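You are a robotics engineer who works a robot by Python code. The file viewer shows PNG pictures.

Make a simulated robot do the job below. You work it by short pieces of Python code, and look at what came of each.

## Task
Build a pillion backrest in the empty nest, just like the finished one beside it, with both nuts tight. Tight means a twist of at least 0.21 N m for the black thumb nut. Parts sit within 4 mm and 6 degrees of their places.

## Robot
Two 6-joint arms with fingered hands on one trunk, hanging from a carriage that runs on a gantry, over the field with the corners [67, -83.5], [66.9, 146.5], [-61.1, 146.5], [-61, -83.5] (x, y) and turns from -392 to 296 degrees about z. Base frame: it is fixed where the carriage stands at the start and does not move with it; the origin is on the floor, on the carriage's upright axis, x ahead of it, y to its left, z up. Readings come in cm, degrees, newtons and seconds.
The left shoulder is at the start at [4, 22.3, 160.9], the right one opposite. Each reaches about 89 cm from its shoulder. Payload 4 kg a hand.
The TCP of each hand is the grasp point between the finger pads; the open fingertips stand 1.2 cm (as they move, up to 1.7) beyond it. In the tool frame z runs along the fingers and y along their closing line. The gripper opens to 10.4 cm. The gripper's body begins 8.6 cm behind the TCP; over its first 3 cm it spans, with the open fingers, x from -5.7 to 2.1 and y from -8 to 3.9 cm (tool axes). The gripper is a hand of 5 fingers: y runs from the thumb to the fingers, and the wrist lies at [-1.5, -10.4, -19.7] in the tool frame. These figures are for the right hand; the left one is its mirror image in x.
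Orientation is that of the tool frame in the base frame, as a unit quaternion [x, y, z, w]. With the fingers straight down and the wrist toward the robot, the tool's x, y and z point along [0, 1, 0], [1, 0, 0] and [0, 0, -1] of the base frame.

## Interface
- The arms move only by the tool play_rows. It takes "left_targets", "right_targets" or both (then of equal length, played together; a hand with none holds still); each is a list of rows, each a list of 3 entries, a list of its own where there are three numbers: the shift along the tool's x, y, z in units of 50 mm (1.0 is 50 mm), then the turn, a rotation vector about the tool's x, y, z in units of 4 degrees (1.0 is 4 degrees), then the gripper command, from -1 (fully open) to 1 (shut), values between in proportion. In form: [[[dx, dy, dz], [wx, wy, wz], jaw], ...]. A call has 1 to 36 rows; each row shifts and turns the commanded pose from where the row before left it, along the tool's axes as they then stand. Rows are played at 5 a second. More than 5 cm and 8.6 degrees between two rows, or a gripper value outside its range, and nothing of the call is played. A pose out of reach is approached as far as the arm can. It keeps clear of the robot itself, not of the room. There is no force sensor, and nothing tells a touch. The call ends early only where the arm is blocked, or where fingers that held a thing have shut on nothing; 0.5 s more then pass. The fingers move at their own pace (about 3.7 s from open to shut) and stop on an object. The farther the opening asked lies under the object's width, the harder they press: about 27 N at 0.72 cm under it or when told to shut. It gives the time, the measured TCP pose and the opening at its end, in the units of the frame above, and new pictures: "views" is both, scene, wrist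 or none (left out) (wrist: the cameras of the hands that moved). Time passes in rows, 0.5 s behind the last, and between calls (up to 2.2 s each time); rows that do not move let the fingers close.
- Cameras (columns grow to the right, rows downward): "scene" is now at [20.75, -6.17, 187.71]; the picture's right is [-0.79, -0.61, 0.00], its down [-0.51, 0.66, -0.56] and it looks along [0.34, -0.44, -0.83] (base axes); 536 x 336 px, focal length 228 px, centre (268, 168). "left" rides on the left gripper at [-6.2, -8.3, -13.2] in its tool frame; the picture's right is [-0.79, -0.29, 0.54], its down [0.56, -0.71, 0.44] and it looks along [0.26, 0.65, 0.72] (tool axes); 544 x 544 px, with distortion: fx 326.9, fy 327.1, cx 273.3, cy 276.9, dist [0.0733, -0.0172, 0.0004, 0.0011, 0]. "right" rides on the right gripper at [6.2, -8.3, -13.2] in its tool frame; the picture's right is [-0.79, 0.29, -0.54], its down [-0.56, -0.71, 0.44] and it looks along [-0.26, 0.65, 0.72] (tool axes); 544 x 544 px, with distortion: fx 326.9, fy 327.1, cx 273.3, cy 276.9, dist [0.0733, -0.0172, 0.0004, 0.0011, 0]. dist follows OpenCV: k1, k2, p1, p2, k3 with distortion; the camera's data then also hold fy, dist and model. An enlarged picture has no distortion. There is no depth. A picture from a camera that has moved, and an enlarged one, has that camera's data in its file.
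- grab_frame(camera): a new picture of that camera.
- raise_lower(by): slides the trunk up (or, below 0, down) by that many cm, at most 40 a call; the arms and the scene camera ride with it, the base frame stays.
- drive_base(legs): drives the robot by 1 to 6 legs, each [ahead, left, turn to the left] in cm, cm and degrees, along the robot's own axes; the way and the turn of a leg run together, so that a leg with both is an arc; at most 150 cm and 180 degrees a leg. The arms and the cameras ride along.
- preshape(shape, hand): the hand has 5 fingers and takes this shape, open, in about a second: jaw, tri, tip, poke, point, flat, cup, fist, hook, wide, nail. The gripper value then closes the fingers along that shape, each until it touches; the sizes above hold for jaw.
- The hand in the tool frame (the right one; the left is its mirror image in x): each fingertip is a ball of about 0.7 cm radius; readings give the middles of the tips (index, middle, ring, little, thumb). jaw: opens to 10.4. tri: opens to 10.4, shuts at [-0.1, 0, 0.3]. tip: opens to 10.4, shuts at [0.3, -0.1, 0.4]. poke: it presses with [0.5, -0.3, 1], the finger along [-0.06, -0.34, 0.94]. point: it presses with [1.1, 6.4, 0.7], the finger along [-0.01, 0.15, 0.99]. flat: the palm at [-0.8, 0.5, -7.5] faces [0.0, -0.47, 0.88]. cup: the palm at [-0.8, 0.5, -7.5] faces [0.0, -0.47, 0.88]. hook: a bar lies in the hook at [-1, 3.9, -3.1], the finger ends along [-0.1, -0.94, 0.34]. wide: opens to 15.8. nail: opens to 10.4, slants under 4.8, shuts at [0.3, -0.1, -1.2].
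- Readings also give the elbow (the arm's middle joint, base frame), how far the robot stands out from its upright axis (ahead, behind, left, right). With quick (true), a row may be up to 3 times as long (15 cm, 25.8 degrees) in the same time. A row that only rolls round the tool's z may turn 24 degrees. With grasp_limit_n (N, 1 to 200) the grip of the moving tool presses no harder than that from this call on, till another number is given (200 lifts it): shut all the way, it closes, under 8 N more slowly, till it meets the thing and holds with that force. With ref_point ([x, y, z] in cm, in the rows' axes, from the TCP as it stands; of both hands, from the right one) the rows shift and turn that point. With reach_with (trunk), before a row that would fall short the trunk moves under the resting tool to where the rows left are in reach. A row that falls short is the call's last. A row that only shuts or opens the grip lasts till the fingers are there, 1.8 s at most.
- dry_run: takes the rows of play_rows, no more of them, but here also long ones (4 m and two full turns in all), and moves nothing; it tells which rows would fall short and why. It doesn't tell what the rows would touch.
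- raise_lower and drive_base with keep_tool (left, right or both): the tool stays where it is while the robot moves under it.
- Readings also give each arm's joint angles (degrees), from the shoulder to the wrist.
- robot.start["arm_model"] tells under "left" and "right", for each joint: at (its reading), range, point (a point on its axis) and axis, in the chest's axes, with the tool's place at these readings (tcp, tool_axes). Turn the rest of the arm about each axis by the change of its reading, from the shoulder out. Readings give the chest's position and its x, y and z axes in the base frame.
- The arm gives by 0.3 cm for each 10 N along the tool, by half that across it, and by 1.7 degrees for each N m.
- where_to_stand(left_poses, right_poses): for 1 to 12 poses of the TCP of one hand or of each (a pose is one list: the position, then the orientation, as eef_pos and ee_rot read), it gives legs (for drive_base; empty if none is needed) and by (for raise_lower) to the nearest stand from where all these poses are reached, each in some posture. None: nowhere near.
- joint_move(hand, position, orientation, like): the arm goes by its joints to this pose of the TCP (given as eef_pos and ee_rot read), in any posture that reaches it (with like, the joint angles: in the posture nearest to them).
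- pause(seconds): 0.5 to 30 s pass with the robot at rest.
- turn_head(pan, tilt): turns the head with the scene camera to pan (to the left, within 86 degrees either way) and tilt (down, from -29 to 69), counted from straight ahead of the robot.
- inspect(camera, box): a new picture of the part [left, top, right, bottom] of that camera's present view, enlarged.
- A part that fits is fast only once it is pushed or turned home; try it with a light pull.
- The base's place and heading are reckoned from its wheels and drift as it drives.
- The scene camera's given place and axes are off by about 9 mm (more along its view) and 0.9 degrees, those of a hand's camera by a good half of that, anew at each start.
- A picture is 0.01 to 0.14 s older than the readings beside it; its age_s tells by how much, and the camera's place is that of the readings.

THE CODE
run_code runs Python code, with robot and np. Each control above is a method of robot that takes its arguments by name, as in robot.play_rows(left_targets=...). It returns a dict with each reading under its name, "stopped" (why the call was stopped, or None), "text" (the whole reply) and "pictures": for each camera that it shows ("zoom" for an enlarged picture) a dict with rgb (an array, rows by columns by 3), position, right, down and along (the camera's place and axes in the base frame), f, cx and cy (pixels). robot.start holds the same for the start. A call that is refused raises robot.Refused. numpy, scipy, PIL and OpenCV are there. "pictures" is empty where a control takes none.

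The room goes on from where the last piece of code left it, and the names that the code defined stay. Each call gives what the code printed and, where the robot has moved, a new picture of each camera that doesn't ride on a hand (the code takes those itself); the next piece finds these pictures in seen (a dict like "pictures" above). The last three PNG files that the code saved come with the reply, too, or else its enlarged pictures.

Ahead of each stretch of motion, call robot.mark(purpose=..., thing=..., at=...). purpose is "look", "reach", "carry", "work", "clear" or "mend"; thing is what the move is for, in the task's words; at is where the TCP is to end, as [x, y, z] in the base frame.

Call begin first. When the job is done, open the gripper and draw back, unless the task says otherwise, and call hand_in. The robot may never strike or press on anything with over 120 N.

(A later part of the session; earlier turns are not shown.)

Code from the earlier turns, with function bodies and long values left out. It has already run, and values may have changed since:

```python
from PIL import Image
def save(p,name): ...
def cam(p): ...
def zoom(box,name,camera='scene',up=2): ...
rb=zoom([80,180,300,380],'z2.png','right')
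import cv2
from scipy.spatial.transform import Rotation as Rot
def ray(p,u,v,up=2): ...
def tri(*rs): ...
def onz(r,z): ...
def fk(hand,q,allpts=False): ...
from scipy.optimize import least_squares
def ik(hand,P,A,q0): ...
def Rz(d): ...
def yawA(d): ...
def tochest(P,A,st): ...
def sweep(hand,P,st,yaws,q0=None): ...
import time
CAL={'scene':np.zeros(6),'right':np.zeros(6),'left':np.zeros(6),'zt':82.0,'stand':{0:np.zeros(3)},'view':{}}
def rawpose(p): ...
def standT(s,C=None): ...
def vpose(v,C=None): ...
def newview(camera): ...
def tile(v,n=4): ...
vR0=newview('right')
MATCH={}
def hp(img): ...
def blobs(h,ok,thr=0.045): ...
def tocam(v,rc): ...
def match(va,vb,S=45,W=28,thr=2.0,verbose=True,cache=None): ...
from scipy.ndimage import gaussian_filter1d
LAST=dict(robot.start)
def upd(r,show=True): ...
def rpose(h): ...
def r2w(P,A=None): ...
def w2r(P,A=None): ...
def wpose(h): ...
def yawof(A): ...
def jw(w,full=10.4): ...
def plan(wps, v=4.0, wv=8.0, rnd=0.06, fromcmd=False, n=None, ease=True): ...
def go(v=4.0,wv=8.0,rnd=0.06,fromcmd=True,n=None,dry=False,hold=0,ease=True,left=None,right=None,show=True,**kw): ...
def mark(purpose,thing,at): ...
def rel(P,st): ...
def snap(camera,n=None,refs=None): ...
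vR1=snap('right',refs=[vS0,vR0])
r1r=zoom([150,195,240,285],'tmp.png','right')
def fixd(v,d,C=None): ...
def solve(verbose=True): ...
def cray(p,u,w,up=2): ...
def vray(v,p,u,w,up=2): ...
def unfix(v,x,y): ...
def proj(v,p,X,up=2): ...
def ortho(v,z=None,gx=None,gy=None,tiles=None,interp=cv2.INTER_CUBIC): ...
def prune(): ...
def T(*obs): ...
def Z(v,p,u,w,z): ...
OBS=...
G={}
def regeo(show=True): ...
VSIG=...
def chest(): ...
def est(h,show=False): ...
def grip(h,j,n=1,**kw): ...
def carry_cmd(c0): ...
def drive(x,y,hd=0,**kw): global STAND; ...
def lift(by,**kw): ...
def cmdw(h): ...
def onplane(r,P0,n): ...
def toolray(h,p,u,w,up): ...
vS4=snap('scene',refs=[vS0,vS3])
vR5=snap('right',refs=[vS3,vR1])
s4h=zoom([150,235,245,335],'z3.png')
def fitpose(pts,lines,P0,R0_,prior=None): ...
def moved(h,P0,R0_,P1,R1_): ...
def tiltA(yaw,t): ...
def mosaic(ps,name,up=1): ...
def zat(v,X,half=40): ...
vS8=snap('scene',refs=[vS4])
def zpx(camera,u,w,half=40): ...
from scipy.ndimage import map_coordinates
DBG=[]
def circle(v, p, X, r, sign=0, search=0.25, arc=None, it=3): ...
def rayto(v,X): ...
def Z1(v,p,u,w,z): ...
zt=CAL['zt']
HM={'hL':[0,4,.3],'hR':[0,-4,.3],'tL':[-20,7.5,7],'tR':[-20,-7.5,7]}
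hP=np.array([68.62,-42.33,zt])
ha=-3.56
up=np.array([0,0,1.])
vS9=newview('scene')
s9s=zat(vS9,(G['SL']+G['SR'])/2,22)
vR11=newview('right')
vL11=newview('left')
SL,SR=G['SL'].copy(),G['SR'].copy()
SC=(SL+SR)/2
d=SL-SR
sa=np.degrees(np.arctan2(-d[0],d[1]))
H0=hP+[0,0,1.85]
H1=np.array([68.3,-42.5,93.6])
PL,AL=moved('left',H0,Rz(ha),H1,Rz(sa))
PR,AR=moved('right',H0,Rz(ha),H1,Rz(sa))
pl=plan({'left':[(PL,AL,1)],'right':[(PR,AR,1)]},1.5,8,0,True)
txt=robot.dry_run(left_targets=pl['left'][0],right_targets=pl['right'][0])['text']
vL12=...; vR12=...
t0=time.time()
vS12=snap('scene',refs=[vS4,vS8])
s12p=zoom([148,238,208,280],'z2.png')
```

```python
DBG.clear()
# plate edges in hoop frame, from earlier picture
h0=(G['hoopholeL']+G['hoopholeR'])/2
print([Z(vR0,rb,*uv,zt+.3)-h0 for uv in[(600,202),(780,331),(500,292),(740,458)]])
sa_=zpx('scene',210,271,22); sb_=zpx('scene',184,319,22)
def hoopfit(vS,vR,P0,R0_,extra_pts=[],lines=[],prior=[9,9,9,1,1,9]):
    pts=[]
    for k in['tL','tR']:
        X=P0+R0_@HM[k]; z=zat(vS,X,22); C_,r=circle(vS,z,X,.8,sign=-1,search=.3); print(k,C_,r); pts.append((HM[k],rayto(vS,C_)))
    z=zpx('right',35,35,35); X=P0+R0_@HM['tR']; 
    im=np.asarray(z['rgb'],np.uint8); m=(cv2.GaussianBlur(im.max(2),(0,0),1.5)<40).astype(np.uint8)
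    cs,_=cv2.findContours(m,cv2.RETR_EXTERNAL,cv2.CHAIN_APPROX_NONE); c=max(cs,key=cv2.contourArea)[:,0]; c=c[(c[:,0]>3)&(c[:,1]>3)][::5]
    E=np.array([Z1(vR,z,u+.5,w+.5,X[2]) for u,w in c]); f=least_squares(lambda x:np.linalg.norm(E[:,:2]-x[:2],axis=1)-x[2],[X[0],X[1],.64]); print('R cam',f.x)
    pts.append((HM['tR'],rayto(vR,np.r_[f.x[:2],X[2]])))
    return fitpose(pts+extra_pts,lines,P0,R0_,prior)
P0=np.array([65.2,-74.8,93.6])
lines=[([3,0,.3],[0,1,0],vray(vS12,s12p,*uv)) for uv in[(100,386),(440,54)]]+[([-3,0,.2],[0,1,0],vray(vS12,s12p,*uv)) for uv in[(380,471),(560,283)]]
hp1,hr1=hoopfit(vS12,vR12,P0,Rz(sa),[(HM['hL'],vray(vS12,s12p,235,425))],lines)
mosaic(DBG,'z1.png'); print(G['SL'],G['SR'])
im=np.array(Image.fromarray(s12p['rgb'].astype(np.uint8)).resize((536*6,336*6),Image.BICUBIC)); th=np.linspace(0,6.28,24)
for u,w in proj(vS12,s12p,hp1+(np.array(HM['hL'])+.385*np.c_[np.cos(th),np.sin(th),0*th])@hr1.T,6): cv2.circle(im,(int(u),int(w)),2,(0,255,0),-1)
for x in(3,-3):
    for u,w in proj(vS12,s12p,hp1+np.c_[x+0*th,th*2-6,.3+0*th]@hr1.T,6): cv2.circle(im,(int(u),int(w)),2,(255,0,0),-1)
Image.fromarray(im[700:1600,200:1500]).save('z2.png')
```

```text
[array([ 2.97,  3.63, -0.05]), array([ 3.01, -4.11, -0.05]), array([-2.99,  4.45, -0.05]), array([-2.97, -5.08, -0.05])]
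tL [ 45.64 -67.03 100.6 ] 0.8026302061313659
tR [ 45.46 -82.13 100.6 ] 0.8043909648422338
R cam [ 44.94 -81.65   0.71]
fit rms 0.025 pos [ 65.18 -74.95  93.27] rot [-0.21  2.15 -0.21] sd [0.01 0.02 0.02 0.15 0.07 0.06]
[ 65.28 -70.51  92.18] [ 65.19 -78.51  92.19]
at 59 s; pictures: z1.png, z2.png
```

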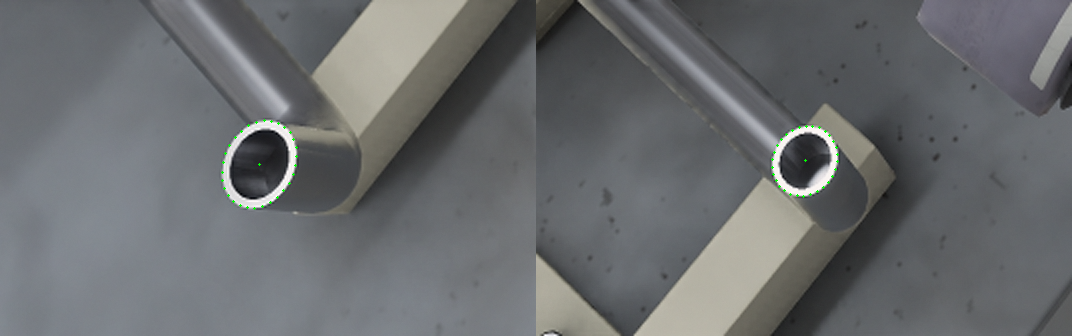

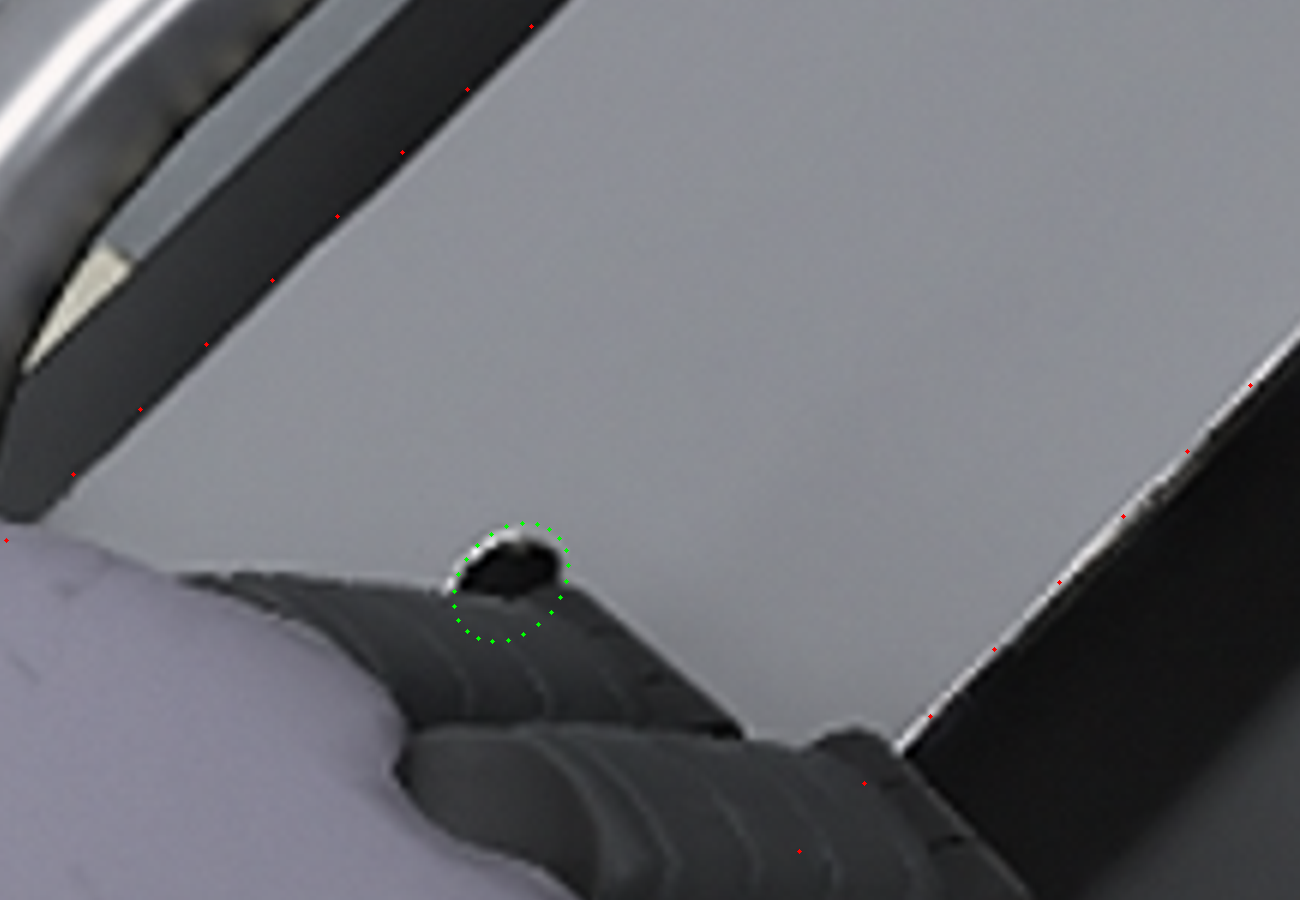

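```python
def fitpose(pts,lines,P0,R0_,prior=None,circs=[]):
    def f(x):
        Rm=Rot.from_rotvec(np.radians(x[3:])).as_matrix()@R0_; t=P0+x[:3]; r=[]
        for m,(o,d) in pts: r+=list(np.cross(Rm@np.array(m,float)+t-o,d))
        for m,u,(o,d) in lines:
            n=np.cross(Rm@np.array(u,float),d); r.append((Rm@np.array(m,float)+t-o)@n/np.linalg.norm(n))
        for m,rad,rs in circs:
            c=Rm@np.array(m,float)+t
            r+=[(np.linalg.norm(onplane(q,c,Rm[:,2])-c)-rad)*np.sqrt(3/len(rs)) for q in rs]
        if prior is not None: r+=list(0.02*x/np.array(prior))
        return np.array(r)
    s=least_squares(f,np.zeros(6)); x=s.x; Rm=Rot.from_rotvec(np.radians(x[3:])).as_matrix()@R0_
    print('fit ss %.3f'%np.sqrt((s.fun**2).sum()),'pos',P0+x[:3],'rot',np.degrees(Rot.from_matrix(Rm).as_rotvec()),'sd',0.02*np.sqrt(np.diag(np.linalg.pinv(s.jac.T@s.jac))))
    return P0+x[:3],Rm
def edgeline(v,p,A_,B_,n,search=0.25,sign=0,N=12):
    # rays on an edge that lies near the segment A-B; n is the search direction
    g=cv2.GaussianBlur(np.asarray(p['rgb'],np.float32),(0,0),1.0); ss=np.linspace(-search,search,61); out=[]
    tt=np.linspace(0,1,N)
    for t in tt:
        W=A_+(B_-A_)*t+np.outer(ss,n); uv=proj(v,p,W,1)-.5
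        I=np.stack([map_coordinates(g[...,c],[uv[:,1],uv[:,0]],order=1,mode='nearest') for c in range(3)],-1)
        dI=gaussian_filter1d(I,2,axis=0,order=1); sc=np.abs(dI).sum(-1) if sign==0 else sign*dI.sum(-1); out.append(ss[sc.argmax()])
    out=np.array(out); f=least_squares(lambda x:x[0]+(x[1]-x[0])*tt-out,[np.median(out)]*2,loss='cauchy',f_scale=.015)
    return [rayto(v,A_+f.x[0]*np.array(n)),rayto(v,B_+f.x[1]*np.array(n))]
def hoopfit(vS,vR,P0,R0_,extra_pts=[],prior=[9,9,9,.3,2,9]):
    pts=[]
    for k in['tL','tR']:
        X=P0+R0_@HM[k]; z=zat(vS,X,22); C_,r=circle(vS,z,X,.8,sign=-1,search=.3); pts.append((HM[k],rayto(vS,C_)))
    z=zpx('right',35,35,35)
    im=np.asarray(z['rgb'],np.uint8); m=(cv2.GaussianBlur(im.max(2),(0,0),1.5)<40).astype(np.uint8)
    cs,_=cv2.findContours(m,cv2.RETR_EXTERNAL,cv2.CHAIN_APPROX_NONE); c=max(cs,key=cv2.contourArea)[:,0]; c=c[(c[:,0]>3)&(c[:,1]>3)][::20]
    circs=[(HM['tR'],.64,[vray(vR,z,u+.5,w+.5,1) for u,w in c])]
    zp_=zat(vS,P0,25); W=lambda m:P0+R0_@np.array(m,float)
    lines=[([3,0,.3],[0,1,0],q) for q in edgeline(vS,zp_,W([3,5,.3]),W([3,-3.5,.3]),[1,0,0],sign=-1)]+[([-3,0,0.05],[0,1,0],q) for q in edgeline(vS,zp_,W([-3,3,0]),W([-3,-1.5,0]),[1,0,0],sign=1)]
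    P1,R1=fitpose(pts+extra_pts,lines,P0,R0_,prior,circs)
    im=np.array(Image.fromarray(zp_['rgb'].astype(np.uint8)).resize((536*3,336*3),Image.BICUBIC)); th=np.linspace(0,6.28,24)
    for u,w in proj(vS,zp_,P1+(np.array(HM['hL'])+.385*np.c_[np.cos(th),np.sin(th),0*th])@R1.T,3): cv2.circle(im,(int(u),int(w)),1,(0,255,0),-1)
    for u,w in proj(vS,zp_,G['SL']+.19*np.c_[np.cos(th),np.sin(th),0*th],3): cv2.circle(im,(int(u),int(w)),1,(255,0,0),-1)
    Image.fromarray(im).save('z2.png'); return P1,R1
hp2,hr2=hoopfit(vS12,vR12,hp1,Rot.from_rotvec(np.radians([0,2,-.8])).as_matrix(),[(HM['hL'],vray(vS12,s12p,235,428))])
est('left',True);est('right',True)
```

```text
fit ss 0.138 pos [ 65.18 -74.91  93.27] rot [-0.17  2.2  -0.8 ] sd [0.01 0.02 0.02 0.13 0.06 0.06]
    [ 58.92 -67.46  94.8 ] -91.03 [-0.11  0.  ]
    [ 58.98 -67.47  94.89] -90.84 [-0.26 -0.02]
    [ 58.87 -67.46  94.86] -90.95 [-0.27 -0.15]
    [ 58.92 -67.36  94.91] -90.77 [-0.   -0.01]
    [ 58.61 -82.18  94.89] 89.43 [ 0.23 -0.12]
    [ 58.57 -82.27  94.75] 89.38 [ 0.19 -0.11]
    [ 58.62 -82.21  94.86] 89.46 [ 0.25 -0.16]
    [ 58.8  -82.25  94.91] 89.08 [-0.   -0.01]
at 59 s; pictures: z2.png
```

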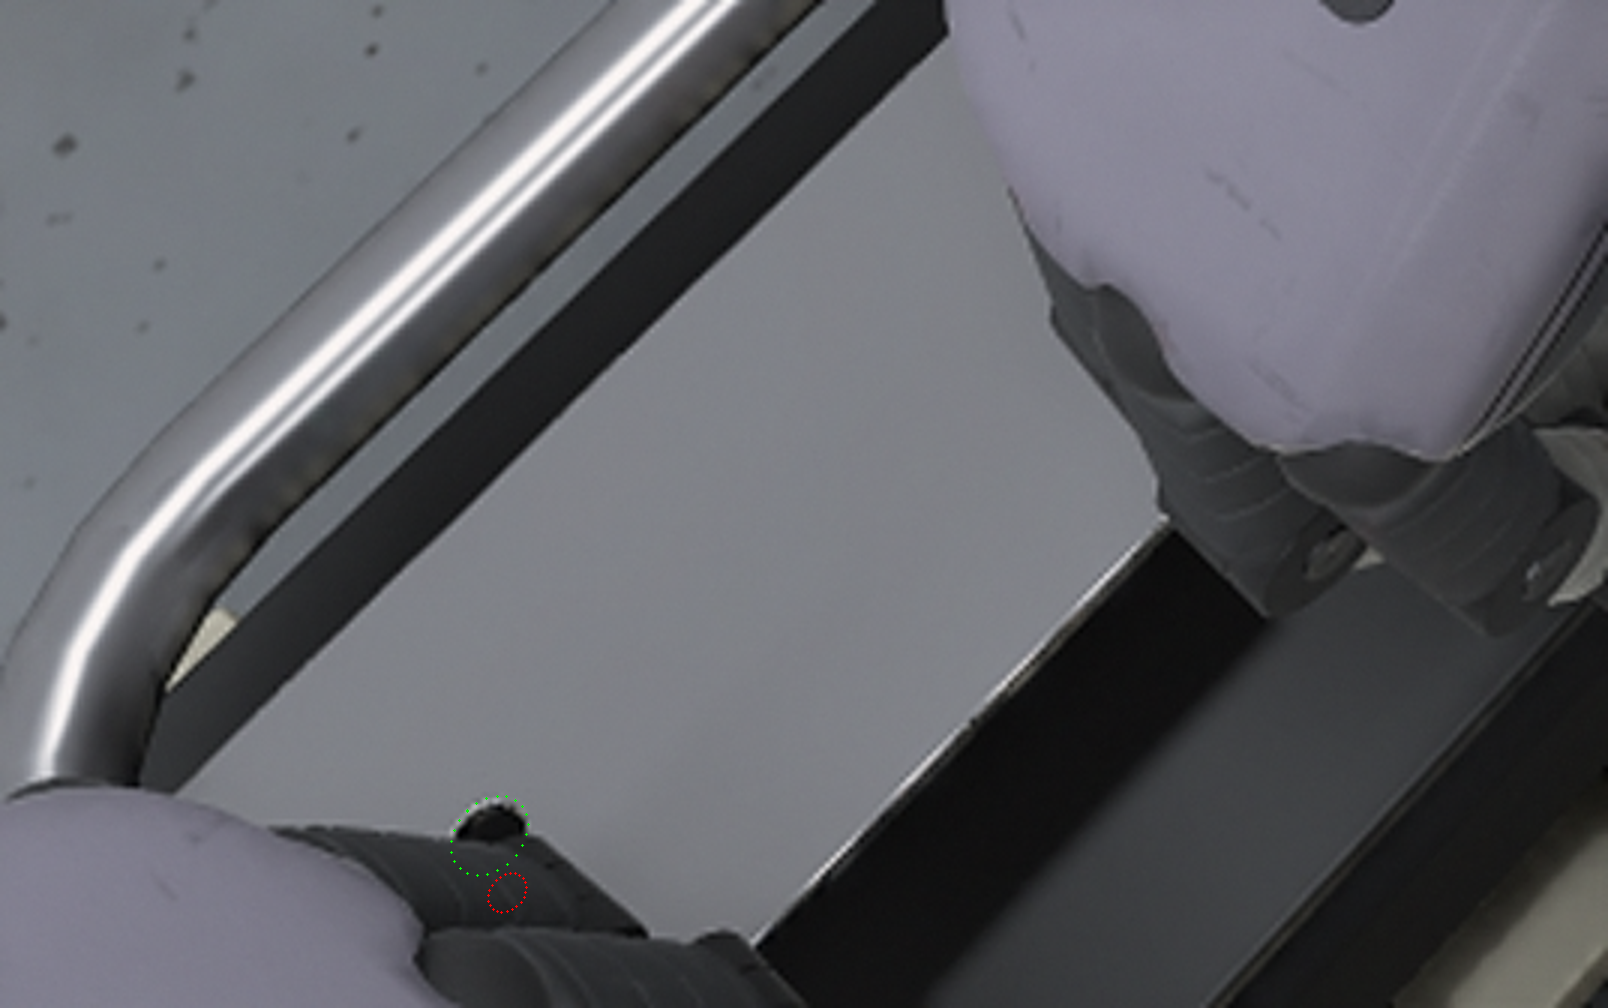

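```python
SL,SR=G['SL'].copy(),G['SR'].copy(); SC=(SL+SR)/2; d=SL-SR; sa=np.degrees(np.arctan2(-d[0],d[1]))
Rt=Rz(sa)@Rot.from_euler('y',0.3,degrees=True).as_matrix(); H2=SC+[0,0,.4]
PL,AL=moved('left',hp2,hr2,H2,Rt); PR,AR=moved('right',hp2,hr2,H2,Rt)
go(right=[(PR,AR,1)],left=[(PL,AL,1)],n=3)
def locate(v,refs):
    # fit only this view's own pose to the bench pattern
    if not v['tiles']: tile(v,5 if v['cam']=='scene' else 3)
    ch={v['id']:hp(ortho(v))}; Xs=[];ds=[]
    for ref in refs:
        ch[ref['id']]=hp(ortho(ref))
        if match(ref,v,S=15,cache=ch,verbose=False):
            da,db=MATCH.pop((ref['id'],v['id'])); P,Rm=vpose(ref); D=fixd(ref,da)@Rm.T; Xs.append(P[:2]+D[:,:2]*((CAL['zt']-P[2])/D[:,2:])); ds.append(db)
    if not Xs: print('no matches'); return v
    Xs=np.vstack(Xs);ds=fixd(v,np.vstack(ds))
    def f(x):
        CAL['view'][v['id']]=x; P,Rm=vpose(v); D=ds@Rm.T; e=(P[:2]+D[:,:2]*((CAL['zt']-P[2])/D[:,2:])-Xs).ravel()/.025
        return np.r_[x/VSIG[v['cam']],e/(1+e**2/4)**.25*min(1,np.sqrt(100/len(ds)))]
    s=least_squares(f,np.zeros(6)); CAL['view'][v['id']]=s.x; print('located',v['cam'],len(ds),s.x); return v
vR13=locate(newview('right'),[vS8,vR12]); vS13=newview('scene'); CAL['view'][vS13['id']]=CAL['view'][vS12['id']]
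hp3,hr3=hoopfit(vS13,vR13,H2,Rt); print(H2,sa)
```

```text
t 60.0 stopped None
  left world [ 58.94 -67.19  93.99] yaw -90.8 z [1.72 0.1 ] w 0.67 q [23.6, -11.4, 0.0, 70.2, 26.2, -90.2, -86.2]
  right world [ 58.63 -81.98  93.92] yaw 89.7 z [1.95 0.11] w 0.81 q [22.3, -11.7, 0.0, 72.0, 26.0, -89.7, -85.1]
  base [8.77, -74.71, 0.4] chest [8.13, -74.8, 147.92]
   left meas-cmd [ 0.03 -0.23 -0.04] [-0.05  0.18 -0.16]
   right meas-cmd [-0.19 -0.12 -0.07] [-0.06 -0.05  0.45]
located right 275 [ 0.03 -0.    0.03  0.    0.06  0.03]
fit ss 0.120 pos [ 65.19 -74.5   92.5 ] rot [-0.    0.66 -0.56] sd [0.01 0.06 0.03 0.25 0.07 0.12]
[ 65.24 -74.51  92.58] -0.6708569845170539
at 60 s; pictures: scene, z2.png
```

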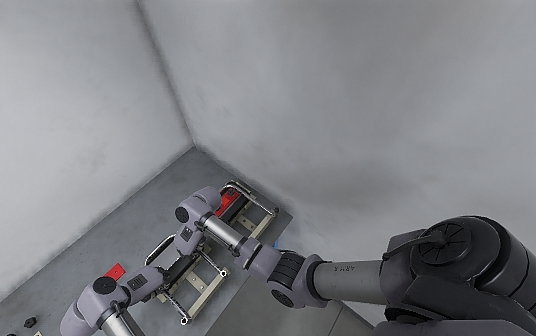

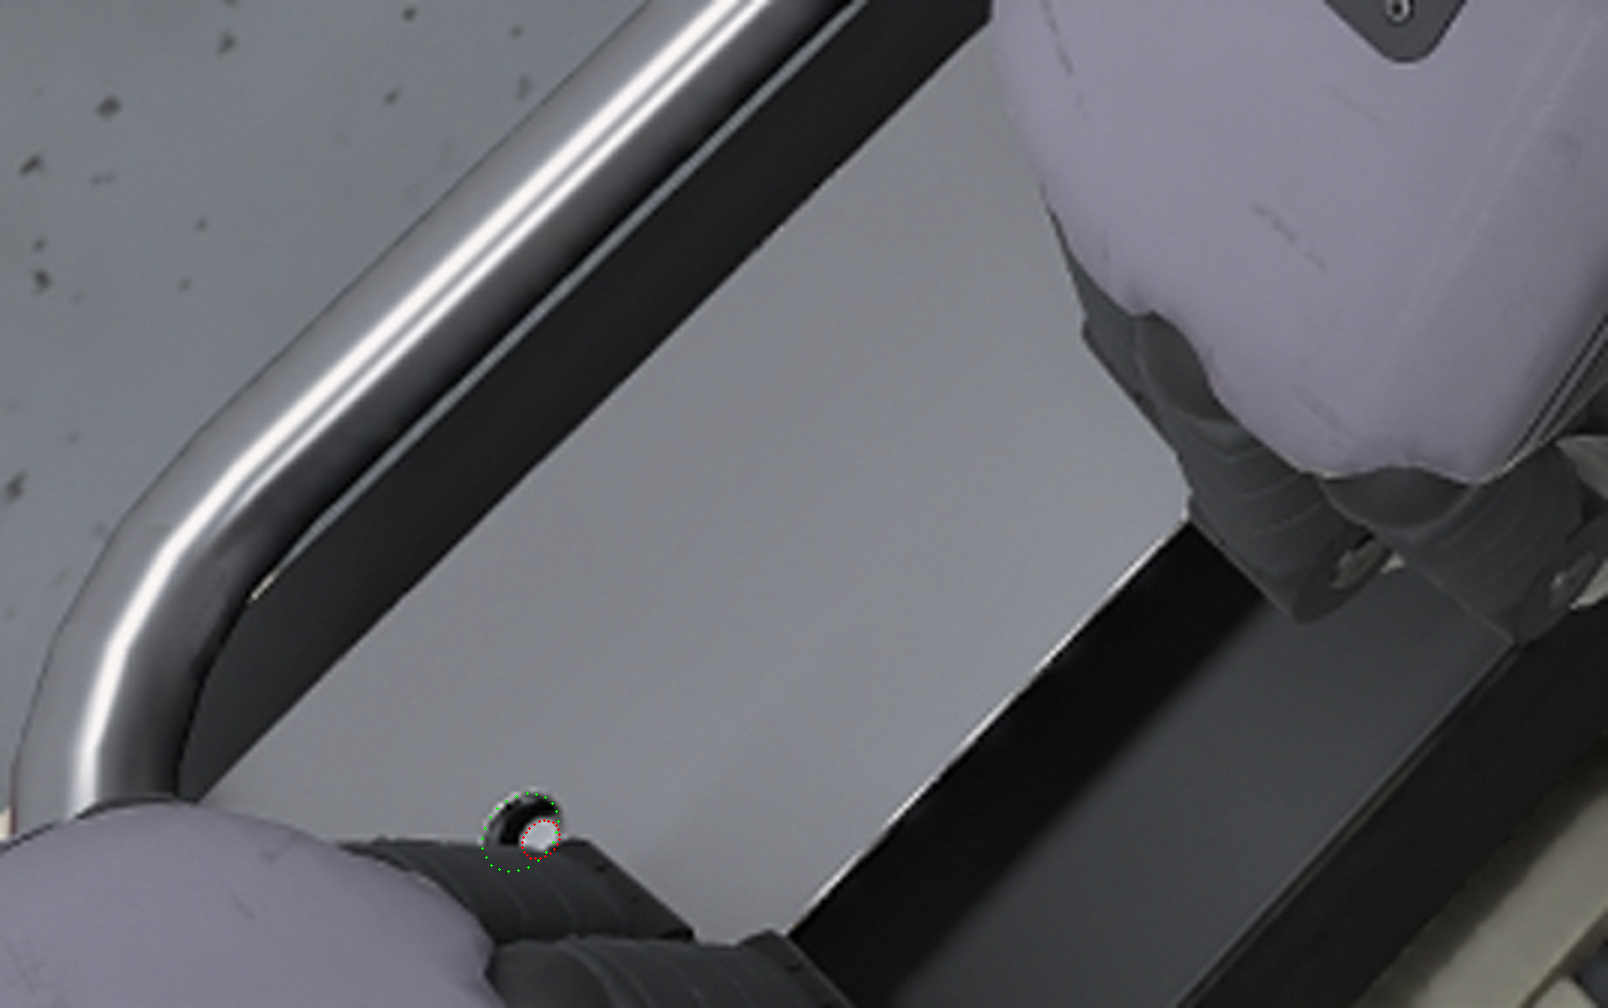

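```python
PL,AL=cmdw('left');PR,AR=cmdw('right'); d1=np.array([.04,.05,-1.0]); d2=np.array([.04,.05,-2.65])
mark('carry','chrome hoop',PR+d2)
go(right=[(PR+d1,AR,1)],left=[(PL+d1,AL,1)],v=.4,show=False)
vR14=locate(newview('right'),[vS8,vR12])
hp4,hr4=hoopfit(vS13,vR14,hp3+d1,hr3)
if abs(hp4[2]-(hp3[2]-1))<.2:
    go(right=[(PR+d2,AR,1)],left=[(PL+d2,AL,1)],v=.6)
    vR15=locate(newview('right'),[vS8,vR12]); hp5,hr5=hoopfit(vS13,vR15,hp3+d2,hr3)
```

```text
located right 255 [ 0.01  0.04  0.07  0.02 -0.11 -0.08]
fit ss 0.130 pos [ 65.23 -74.48  91.41] rot [ 0.04  1.01 -0.69] sd [0.01 0.06 0.03 0.25 0.07 0.12]
t 63.1 stopped None
  left world [ 59.03 -67.02  91.24] yaw -90.9 z [1.72 0.1 ] w 0.69 q [24.6, -10.7, 0.0, 63.9, 27.1, -85.6, -88.8]
  right world [ 58.86 -81.72  91.24] yaw 89.7 z [ 1.95 -0.01] w 0.8 q [23.3, -11.1, 0.0, 65.8, 26.6, -85.0, -87.4]
  base [8.77, -74.71, 0.4] chest [8.14, -74.8, 147.92]
   left meas-cmd [ 0.08 -0.11 -0.14] [-0.05  0.18 -0.27]
   right meas-cmd [ 0.    0.09 -0.1 ] [-0.18 -0.05  0.45]
located right 215 [-0.03  0.05  0.01  0.06  0.03  0.03]
fit ss 0.133 pos [ 65.23 -74.46  89.84] rot [-0.09  0.42 -0.29] sd [0.01 0.06 0.03 0.25 0.07 0.11]
at 63 s; pictures: scene, z2.png
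```

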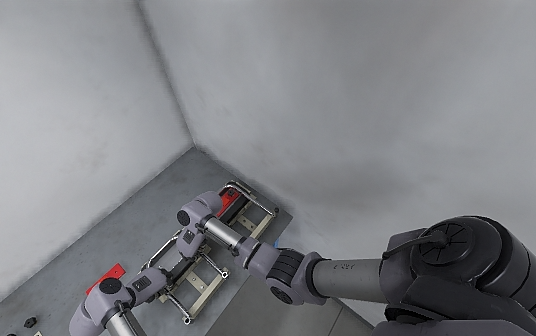

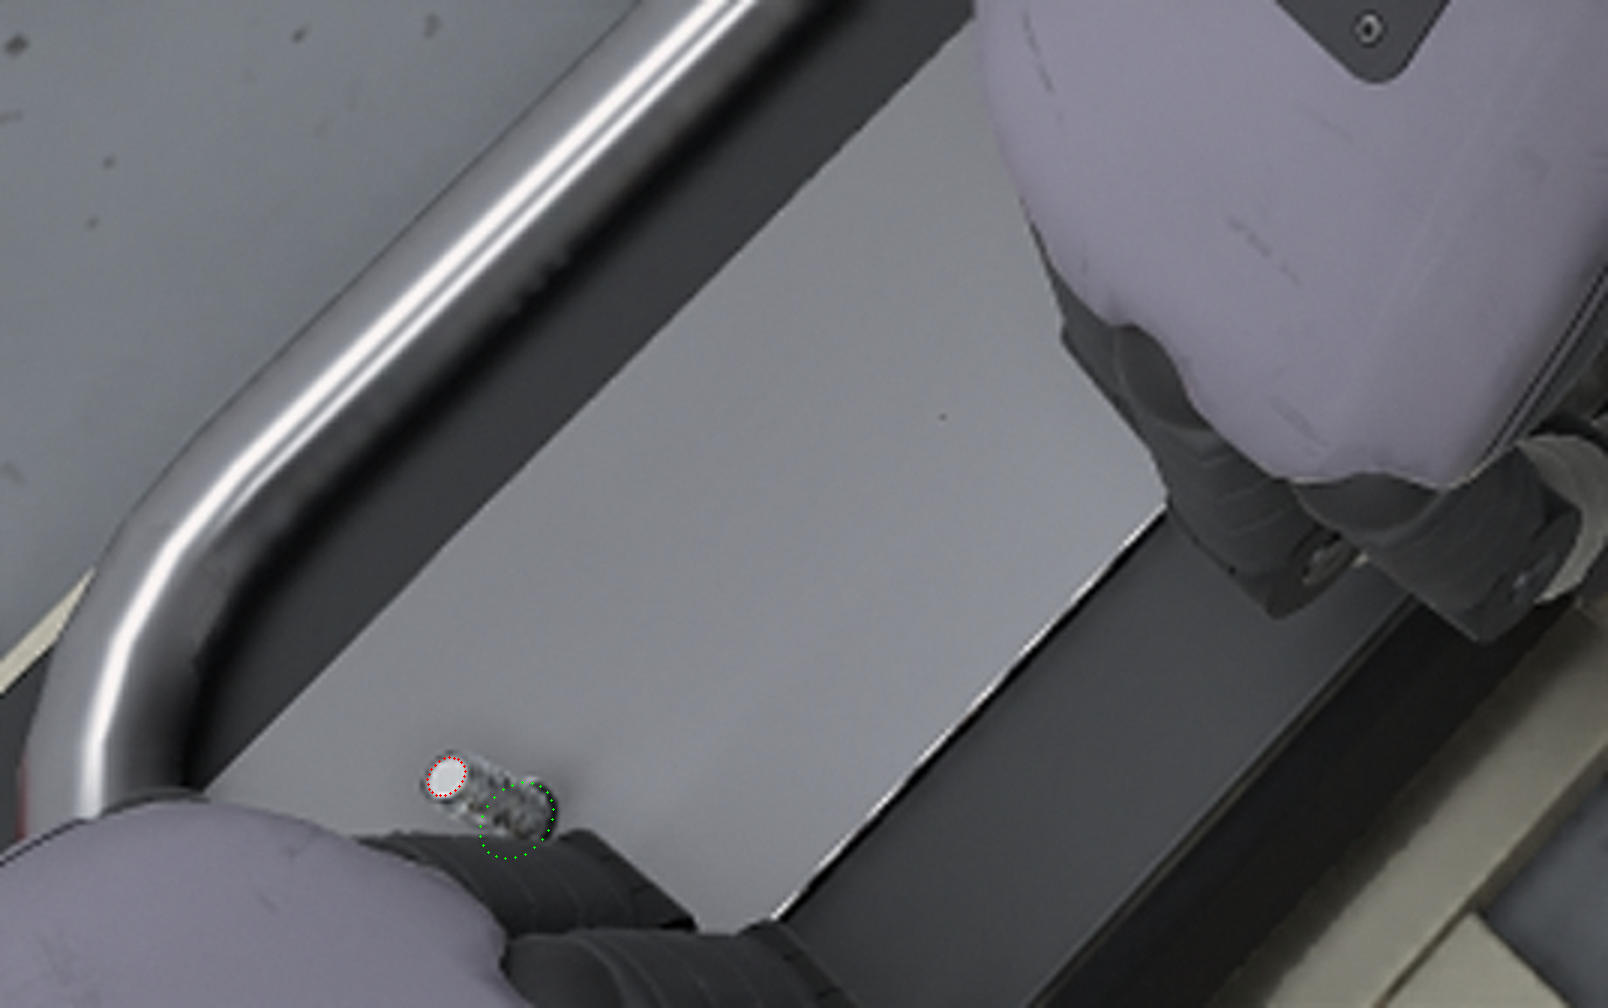

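```python
PL,AL=cmdw('left');PR,AR=cmdw('right')
mark('clear','chrome hoop',PR+[0,0,6])
grip(['left','right'],0.3)
def save2(p,name,up=2): Image.fromarray(np.asarray(p['rgb'],np.uint8)).resize((p['rgb'].shape[1]*up,p['rgb'].shape[0]*up),Image.BICUBIC).save(name)
save2(r1r,'z1.png'); save2(vR5['tiles'][0],'z2.png'); save2(vR11['full'],'z3.png')
```

```text
t 64.8 None left w 3.7 [[-0.88, 2.56, 0.41], [1.01, 2.56, 0.37], [2.79, 2.51, -0.03], [4.91, 2.64, -1.19], [-0.01, -2.77, 0.29]]
t 64.8 None right w 3.58 [[0.84, 2.45, 0.41], [-1.04, 2.54, 0.48], [-2.8, 2.66, -0.11], [-4.88, 2.58, -1.16], [-0.01, -2.59, 0.35]]
at 65 s; pictures: scene, z1.png, z2.png, z3.png
```

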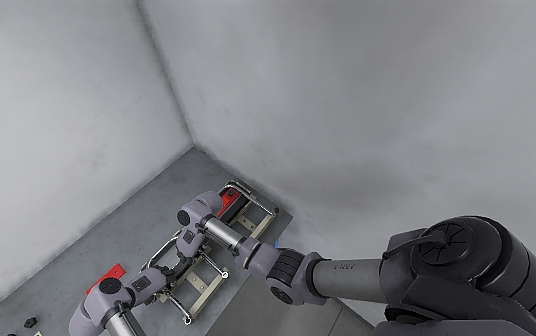

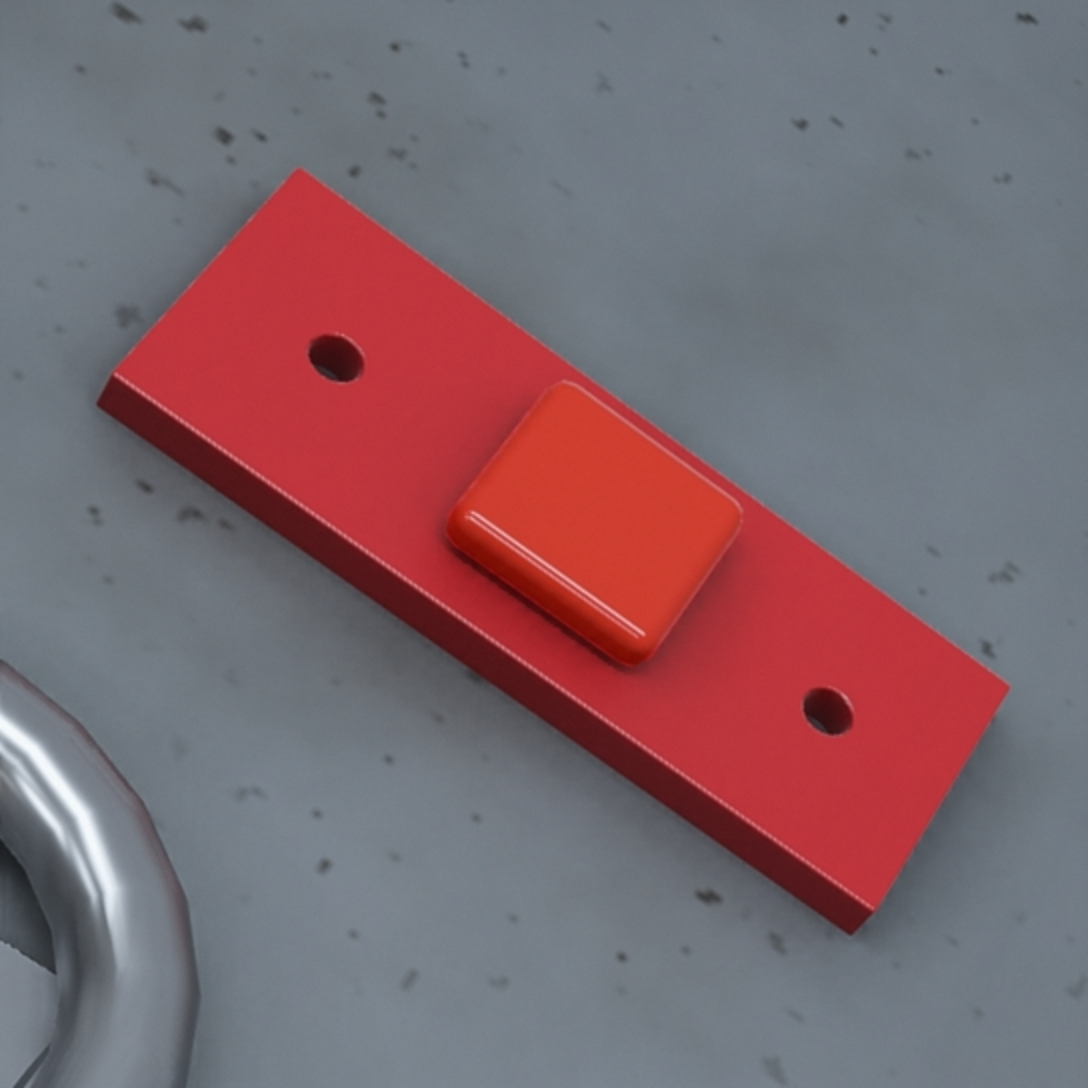

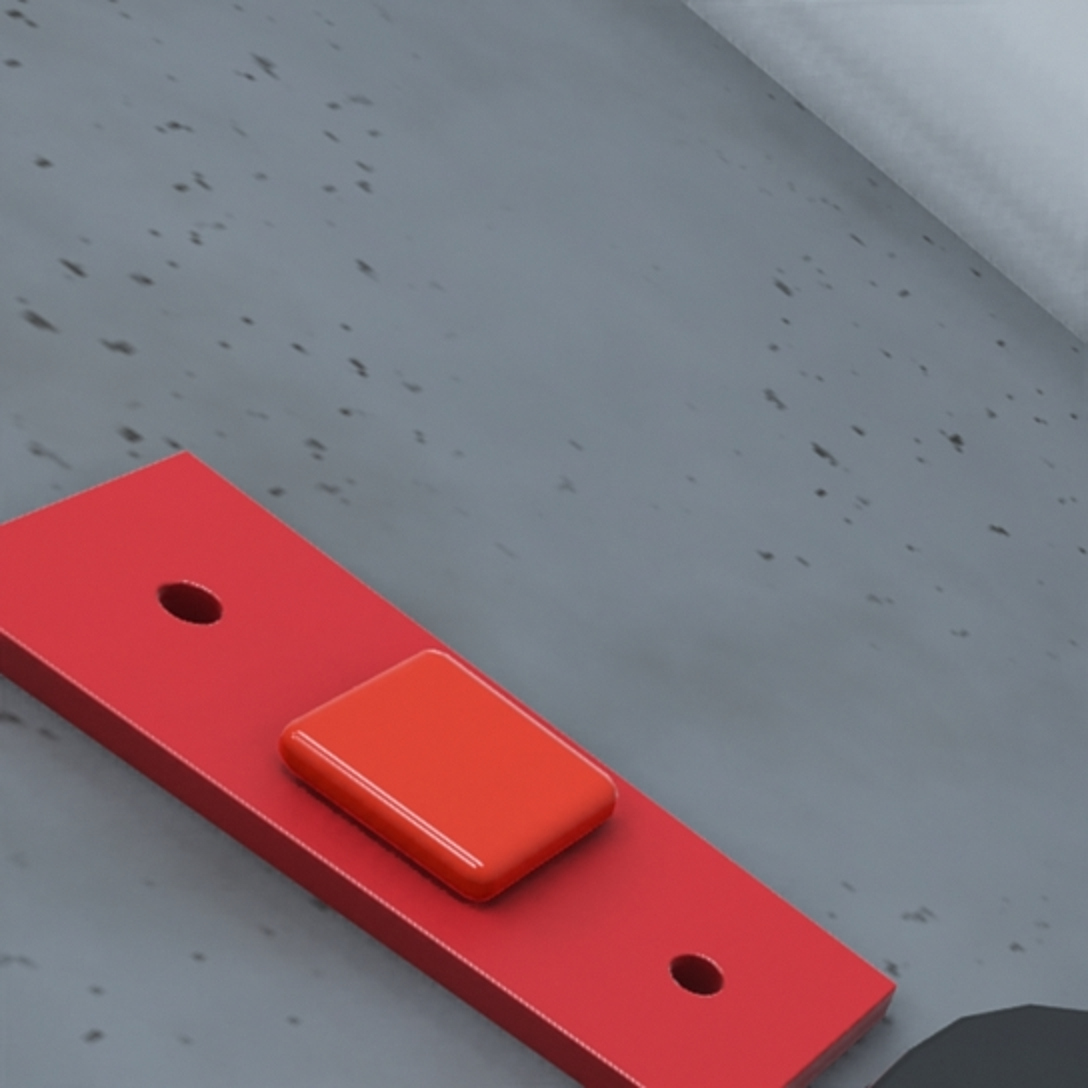

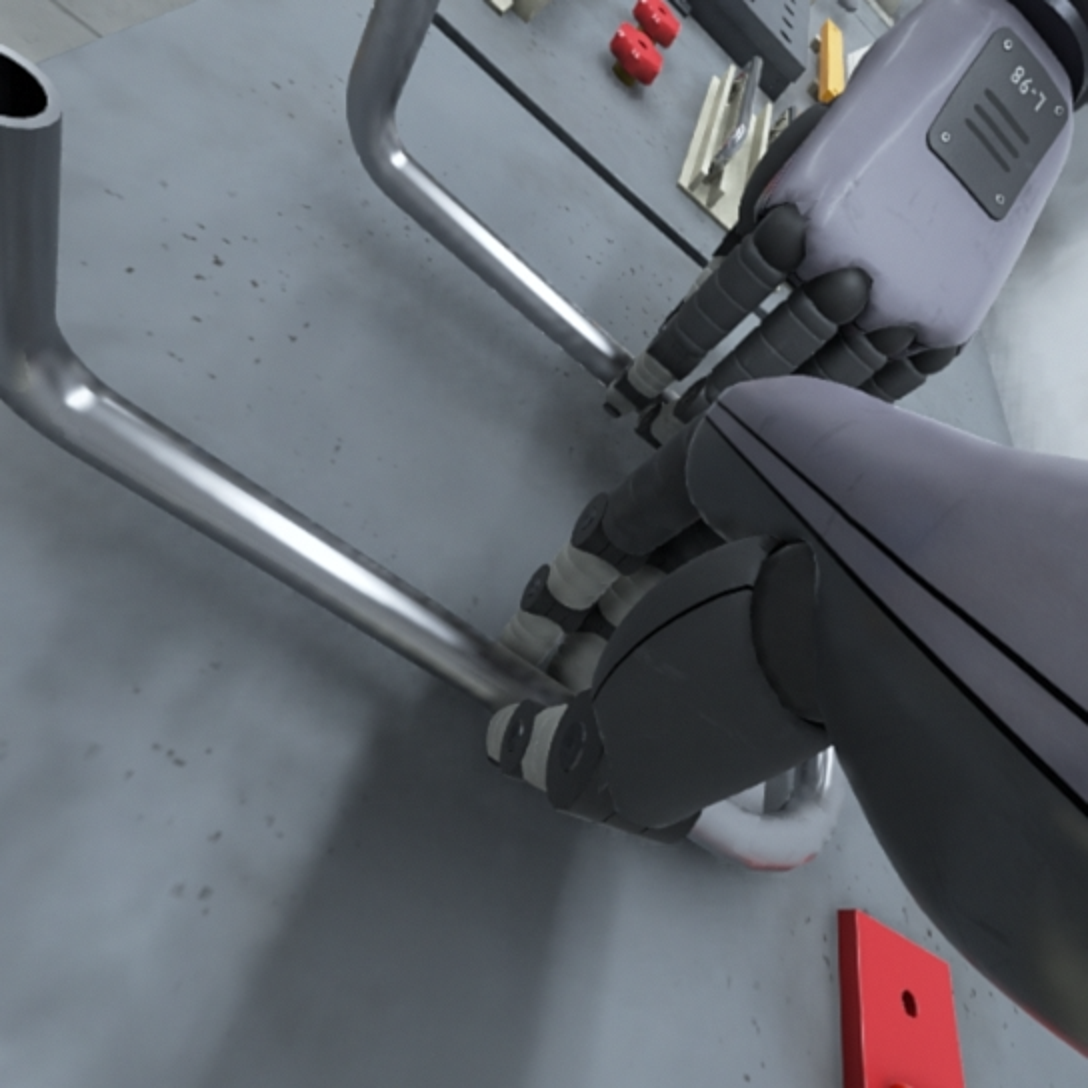

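```python
t5=vR5['tiles'][0]; zr=zt+.8
rh=[circle(vR1,r1r,Z(vR1,r1r,*uv,zr),.38,search=.08) for uv in[(336,357),(828,711)]]; print(rh)
rc=(rh[0][0]+rh[1][0])/2; d=rh[0][0]-rh[1][0]; ra_=np.degrees(np.arctan2(-d[0],d[1])); print(rc,ra_)
for uv in[(300,167),(114,373),(1010,687),(874,910)]: print(Rz(-ra_)@(Z(vR1,r1r,*uv,zr)-rc))
print(T((vR1,r1r,300,167),(vR5,t5,187,451))[0]-rc,Rz(-ra_)@(Z(vR1,r1r,852,934,zt)-rc))
for a,b in[((565,380),(432,649)),((742,515),(618,793)),((470,516),(295,735)),((644,636),(482,868))]:
    X,e=T((vR1,r1r)+a,(vR5,t5)+b); print(Rz(-ra_)@(X-rc),e)
print('top bar inner edge',[Z(vS4,s4h,*uv,zt+.8)-h0 for uv in[(372,140),(352,122)]])
for st in[(26,-42,147.9,0),(24,-30,146,0),(28,-20,146,0),(28,-10,146,0)]:
    print(st)
    for P,y in[([79,-55,86.2],0),([79,-55,95],0),([65.2,-74.5,91],0),([71.7,-24.3,87],60),([86.4,-34.5,87],60),([87.3,-29,87],30),([45.2,-67,98],30),([45.2,-82,98],30)]: sweep('right',P,st,[y])
    sweep('right',[65.2,-78.5,93],st,[60,90,120]);sweep('right',[65.2,-70.5,93],st,[-30,-60,-90])
```

```text
[(array([ 79.11, -51.22,  85.82]), np.float64(0.3635492315403092)), (array([ 78.96, -59.2 ,  85.82]), np.float64(0.36125376919289465))]
[ 79.03 -55.21  85.82] -1.072900277122734
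[2.38 5.97 0.  ]
[-2.36  5.97  0.  ]
[ 2.35 -5.98  0.  ]
[-2.37 -5.96  0.  ]
[ 2.51  5.92 -0.02] [-2.31 -5.98 -0.8 ]
[1.43 1.47 0.73] 0.01
[ 1.52 -1.5   0.54] 0.0
[-1.41  1.36  0.68] 0.0
[-1.3  -1.36  0.6 ] 0.01
top bar inner edge [array([ 4.26, -0.37,  0.45]), array([ 5.89, -0.31,  0.45])]
(26, -42, 147.9, 0)
right [79, -55, 86.2] yaw 0 [ 10. -16.   0.  64. -23. -39.  11.] err 0.00 elb [ 39. -55. 116.] wr [ 69. -57. 106.]
right [79, -55, 95] yaw 0 [  8. -20.   0.  84. -22. -55.   3.] err 0.00 elb [ 37. -52. 116.] wr [ 69. -57. 115.]
right [65.2, -74.5, 91] yaw 0 [-16.  11.   0. 104.   8. -51.   3.] err 0.00 elb [ 24. -71. 115.] wr [ 55. -76. 111.]
right [71.7, -24.3, 87] yaw 60 [ 45. -23.   0.   2.  48. -29. -87.] err 8.59 elb [ 54. -51. 127.] wr [ 71. -43. 101.]
right [86.4, -34.5, 87] yaw 60 [ 47. -22.   0.  13.  19. -35. -60.] err 3.22 elb [ 55. -51. 128.] wr [ 79. -45. 108.]
right [87.3, -29, 87] yaw 30 [ 46. -23.   0.   8.   9. -18. -27.] err 7.55 elb [ 55. -51. 128.] wr [ 78. -44. 107.]
right [45.2, -67, 98] yaw 30 [-51.  14.   0. 138.  24. -51. -26.] err 0.00 elb [  6. -73. 125.] wr [ 37. -74. 118.]
right [45.2, -82, 98] yaw 30 [-66.  61.   0. 117.   3.  -8.  32.] err 1.86 elb [ 16. -94. 138.] wr [ 38. -88. 116.]
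right [65.2, -78.5, 93] yaw 60 [ -6.  33.   0.  96.  65. -70. -63.] err 0.00 elb [ 30. -83. 119.] wr [ 61. -88. 113.]
right [65.2, -78.5, 93] yaw 90 [  6.  29.   0.  85.  66. -93. -91.] err 0.00 elb [ 36. -81. 118.] wr [ 67. -89. 113.]
right [65.2, -78.5, 93] yaw 120 [  16.   22.    0.   75.   53. -112. -119.] err 0.00 elb [ 41. -77. 118.] wr [ 72. -87. 113.]
right [65.2, -70.5, 93] yaw -30 [-14.  -7.   0. 103. -27. -57.  34.] err 0.00 elb [ 25. -60. 114.] wr [ 55. -67. 113.]
right [65.2, -70.5, 93] yaw -60 [ -9. -12.   0.  95. -46. -69.  66.] err 0.00 elb [ 28. -57. 114.] wr [ 59. -62. 113.]
right [65.2, -70.5, 93] yaw -90 [ -0. -13.   0.  86. -51. -87.  94.] err 0.00 elb [ 33. -56. 114.] wr [ 64. -60. 113.]
(24, -30, 146, 0)
right [79, -55, 86.2] yaw 0 [ 12.  -2.   0.  70.  -3. -45.   1.] err 0.00 elb [ 38. -51. 113.] wr [ 69. -57. 106.]
right [79, -55, 95] yaw 0 [ 11.  -3.   0.  88.  -3. -62.   0.] err 0.00 elb [ 38. -50. 113.] wr [ 69. -57. 115.]
right [65.2, -74.5, 91] yaw 0 [-14.  32.   0.  98.  28. -46.   6.] err 0.00 elb [ 24. -70. 117.] wr [ 55. -76. 111.]
right [71.7, -24.3, 87] yaw 60 [ 17. -23.   0.  62.  14. -60. -62.] err 3.18 elb [ 40. -39. 117.] wr [ 70. -37. 105.]
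right [86.4, -34.5, 87] yaw 60 [ 49. -12.   0.  15.  30. -45. -70.] err 1.22 elb [ 56. -45. 126.] wr [ 81. -44. 107.]
right [87.3, -29, 87] yaw 30 [ 47. -20.   0.  10.  -5. -23. -15.] err 0.66 elb [ 54. -40. 126.] wr [ 78. -36. 107.]
right [45.2, -67, 98] yaw 30 [-66.  64.   0. 123.  -1. -14.  38.] err 1.16 elb [ 15. -83. 137.] wr [ 37. -73. 117.]
right [45.2, -82, 98] yaw 30 [ -56.   88.    0.   93.  164.  -17. -101.] err 5.56 elb [ 28. -87. 143.] wr [ 41. -90. 113.]
right [65.2, -78.5, 93] yaw 60 [  4.  44.   0.  77.  80. -73. -77.] err 0.00 elb [ 33. -76. 122.] wr [ 61. -88. 113.]
right [65.2, -78.5, 93] yaw 90 [  19.   38.    0.   61.   71.  -97. -107.] err 0.00 elb [ 40. -73. 121.] wr [ 67. -89. 113.]
right [65.2, -78.5, 93] yaw 120 [  32.   30.    0.   45.   49. -110. -138.] err 0.00 elb [ 46. -70. 122.] wr [ 72. -87. 113.]
right [65.2, -70.5, 93] yaw -30 [-12.  16.   0. 103.  -7. -60.  40.] err 0.00 elb [ 24. -62. 113.] wr [ 55. -67. 113.]
right [65.2, -70.5, 93] yaw -60 [ -6.   8.   0.  97. -25. -74.  65.] err 0.00 elb [ 28. -57. 112.] wr [ 59. -62. 113.]
right [65.2, -70.5, 93] yaw -90 [  3.   4.   0.  87. -33. -90.  90.] err 0.00 elb [ 33. -55. 112.] wr [ 64. -60. 113.]
(28, -20, 146, 0)
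right [79, -55, 86.2] yaw 0 [  6.  10.   0.  77.  12. -46.  -3.] err 0.00 elb [ 39. -48. 113.] wr [ 69. -57. 106.]
right [79, -55, 95] yaw 0 [  4.  13.   0.  95.  13. -62.   1.] err 0.00 elb [ 37. -50. 113.] wr [ 69. -57. 115.]
right [65.2, -74.5, 91] yaw 0 [-21.  48.   0.  91.  47. -32.   1.] err 0.00 elb [ 26. -68. 123.] wr [ 55. -76. 111.]
right [71.7, -24.3, 87] yaw 60 [  3. -20.   0.  85.  13. -70. -65.] err 0.00 elb [ 37. -31. 114.] wr [ 68. -34. 107.]
right [86.4, -34.5, 87] yaw 60 [ 33.  -3.   0.  47.  32. -63. -69.] err 0.00 elb [ 53. -40. 119.] wr [ 82. -44. 107.]
right [87.3, -29, 87] yaw 30 [ 25. -13.   0.  54.   6. -46. -31.] err 0.00 elb [ 49. -34. 117.] wr [ 79. -36. 107.]
right [45.2, -67, 98] yaw 30 [-66.  67.   0. 100.  -4.  11.  44.] err 5.96 elb [ 21. -74. 138.] wr [ 40. -74. 112.]
right [45.2, -82, 98] yaw 30 [ -51.   81.    0.   66.  164.  -46. -109.] err 4.82 elb [ 30. -76. 140.] wr [ 40. -92. 114.]
right [65.2, -78.5, 93] yaw 60 [ 10.  51.   0.  56.  89. -78. -95.] err 0.00 elb [ 39. -69. 125.] wr [ 61. -88. 113.]
right [65.2, -78.5, 93] yaw 90 [  39.   42.    0.   21.   61.  -97. -134.] err 0.28 elb [ 50. -65. 128.] wr [ 67. -89. 113.]
right [65.2, -78.5, 93] yaw 120 [  43.   37.    0.   19.   42. -103. -158.] err 1.51 elb [ 53. -63. 128.] wr [ 71. -86. 114.]
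right [65.2, -70.5, 93] yaw -30 [-22.  37.   0. 101.   6. -49.  50.] err 0.00 elb [ 25. -63. 119.] wr [ 55. -67. 113.]
right [65.2, -70.5, 93] yaw -60 [-14.  27.   0.  98.  -9. -69.  72.] err 0.00 elb [ 28. -58. 115.] wr [ 59. -62. 113.]
right [65.2, -70.5, 93] yaw -90 [ -4.  20.   0.  91. -17. -88.  92.] err 0.00 elb [ 33. -54. 114.] wr [ 64. -60. 113.]
(28, -10, 146, 0)
right [79, -55, 86.2] yaw 0 [  9.  22.   0.  69.  29. -43. -11.] err 0.00 elb [ 40. -45. 115.] wr [ 69. -56. 106.]
right [79, -55, 95] yaw 0 [  5.  28.   0.  88.  28. -56.  -1.] err 0.00 elb [ 38. -48. 116.] wr [ 69. -57. 115.]
right [65.2, -74.5, 91] yaw 0 [-11.  54.   0.  71.  77. -33. -28.] err 0.00 elb [ 31. -60. 126.] wr [ 55. -76. 111.]
right [71.7, -24.3, 87] yaw 60 [  3.  -5.   0.  89.  27. -74. -64.] err 0.00 elb [ 37. -29. 112.] wr [ 68. -34. 107.]
right [86.4, -34.5, 87] yaw 60 [ 36.   7.   0.  42.  43. -65. -77.] err 0.00 elb [ 54. -36. 120.] wr [ 82. -44. 107.]
right [87.3, -29, 87] yaw 30 [ 24.  -3.   0.  58.  19. -51. -37.] err 0.00 elb [ 49. -31. 116.] wr [ 79. -36. 107.]
right [45.2, -67, 98] yaw 30 [ -54.   82.    0.   77.  164.  -35. -107.] err 6.52 elb [ 30. -66. 141.] wr [ 41. -77. 113.]
right [45.2, -82, 98] yaw 30 [ -44.   79.    0.   49.  161.  -58. -111.] err 0.00 elb [ 30. -66. 139.] wr [ 37. -89. 118.]
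right [65.2, -78.5, 93] yaw 60 [  33.   51.    0.   22.   77.  -83. -115.] err 3.75 elb [ 46. -59. 129.] wr [ 59. -85. 115.]
right [65.2, -78.5, 93] yaw 90 [  37.   47.    0.   22.   61.  -94. -138.] err 6.14 elb [ 49. -58. 129.] wr [ 63. -83. 116.]
right [65.2, -78.5, 93] yaw 120 [  41.   43.    0.   20.   42. -100. -163.] err 7.05 elb [ 51. -56. 129.] wr [ 67. -80. 116.]
right [65.2, -70.5, 93] yaw -30 [-21.  48.   0.  88.  21. -38.  46.] err 0.00 elb [ 27. -58. 124.] wr [ 55. -67. 113.]
right [65.2, -70.5, 93] yaw -60 [-14.  40.   0.  87.   3. -59.  73.] err 0.00 elb [ 29. -54. 120.] wr [ 59. -62. 113.]
right [65.2, -70.5, 93] yaw -90 [ -3.  33.   0.  81.  -5. -79.  92.] err 0.00 elb [ 34. -51. 117.] wr [ 64. -60. 113.]
at 65 s; pictures: none, as the robot has not moved
```

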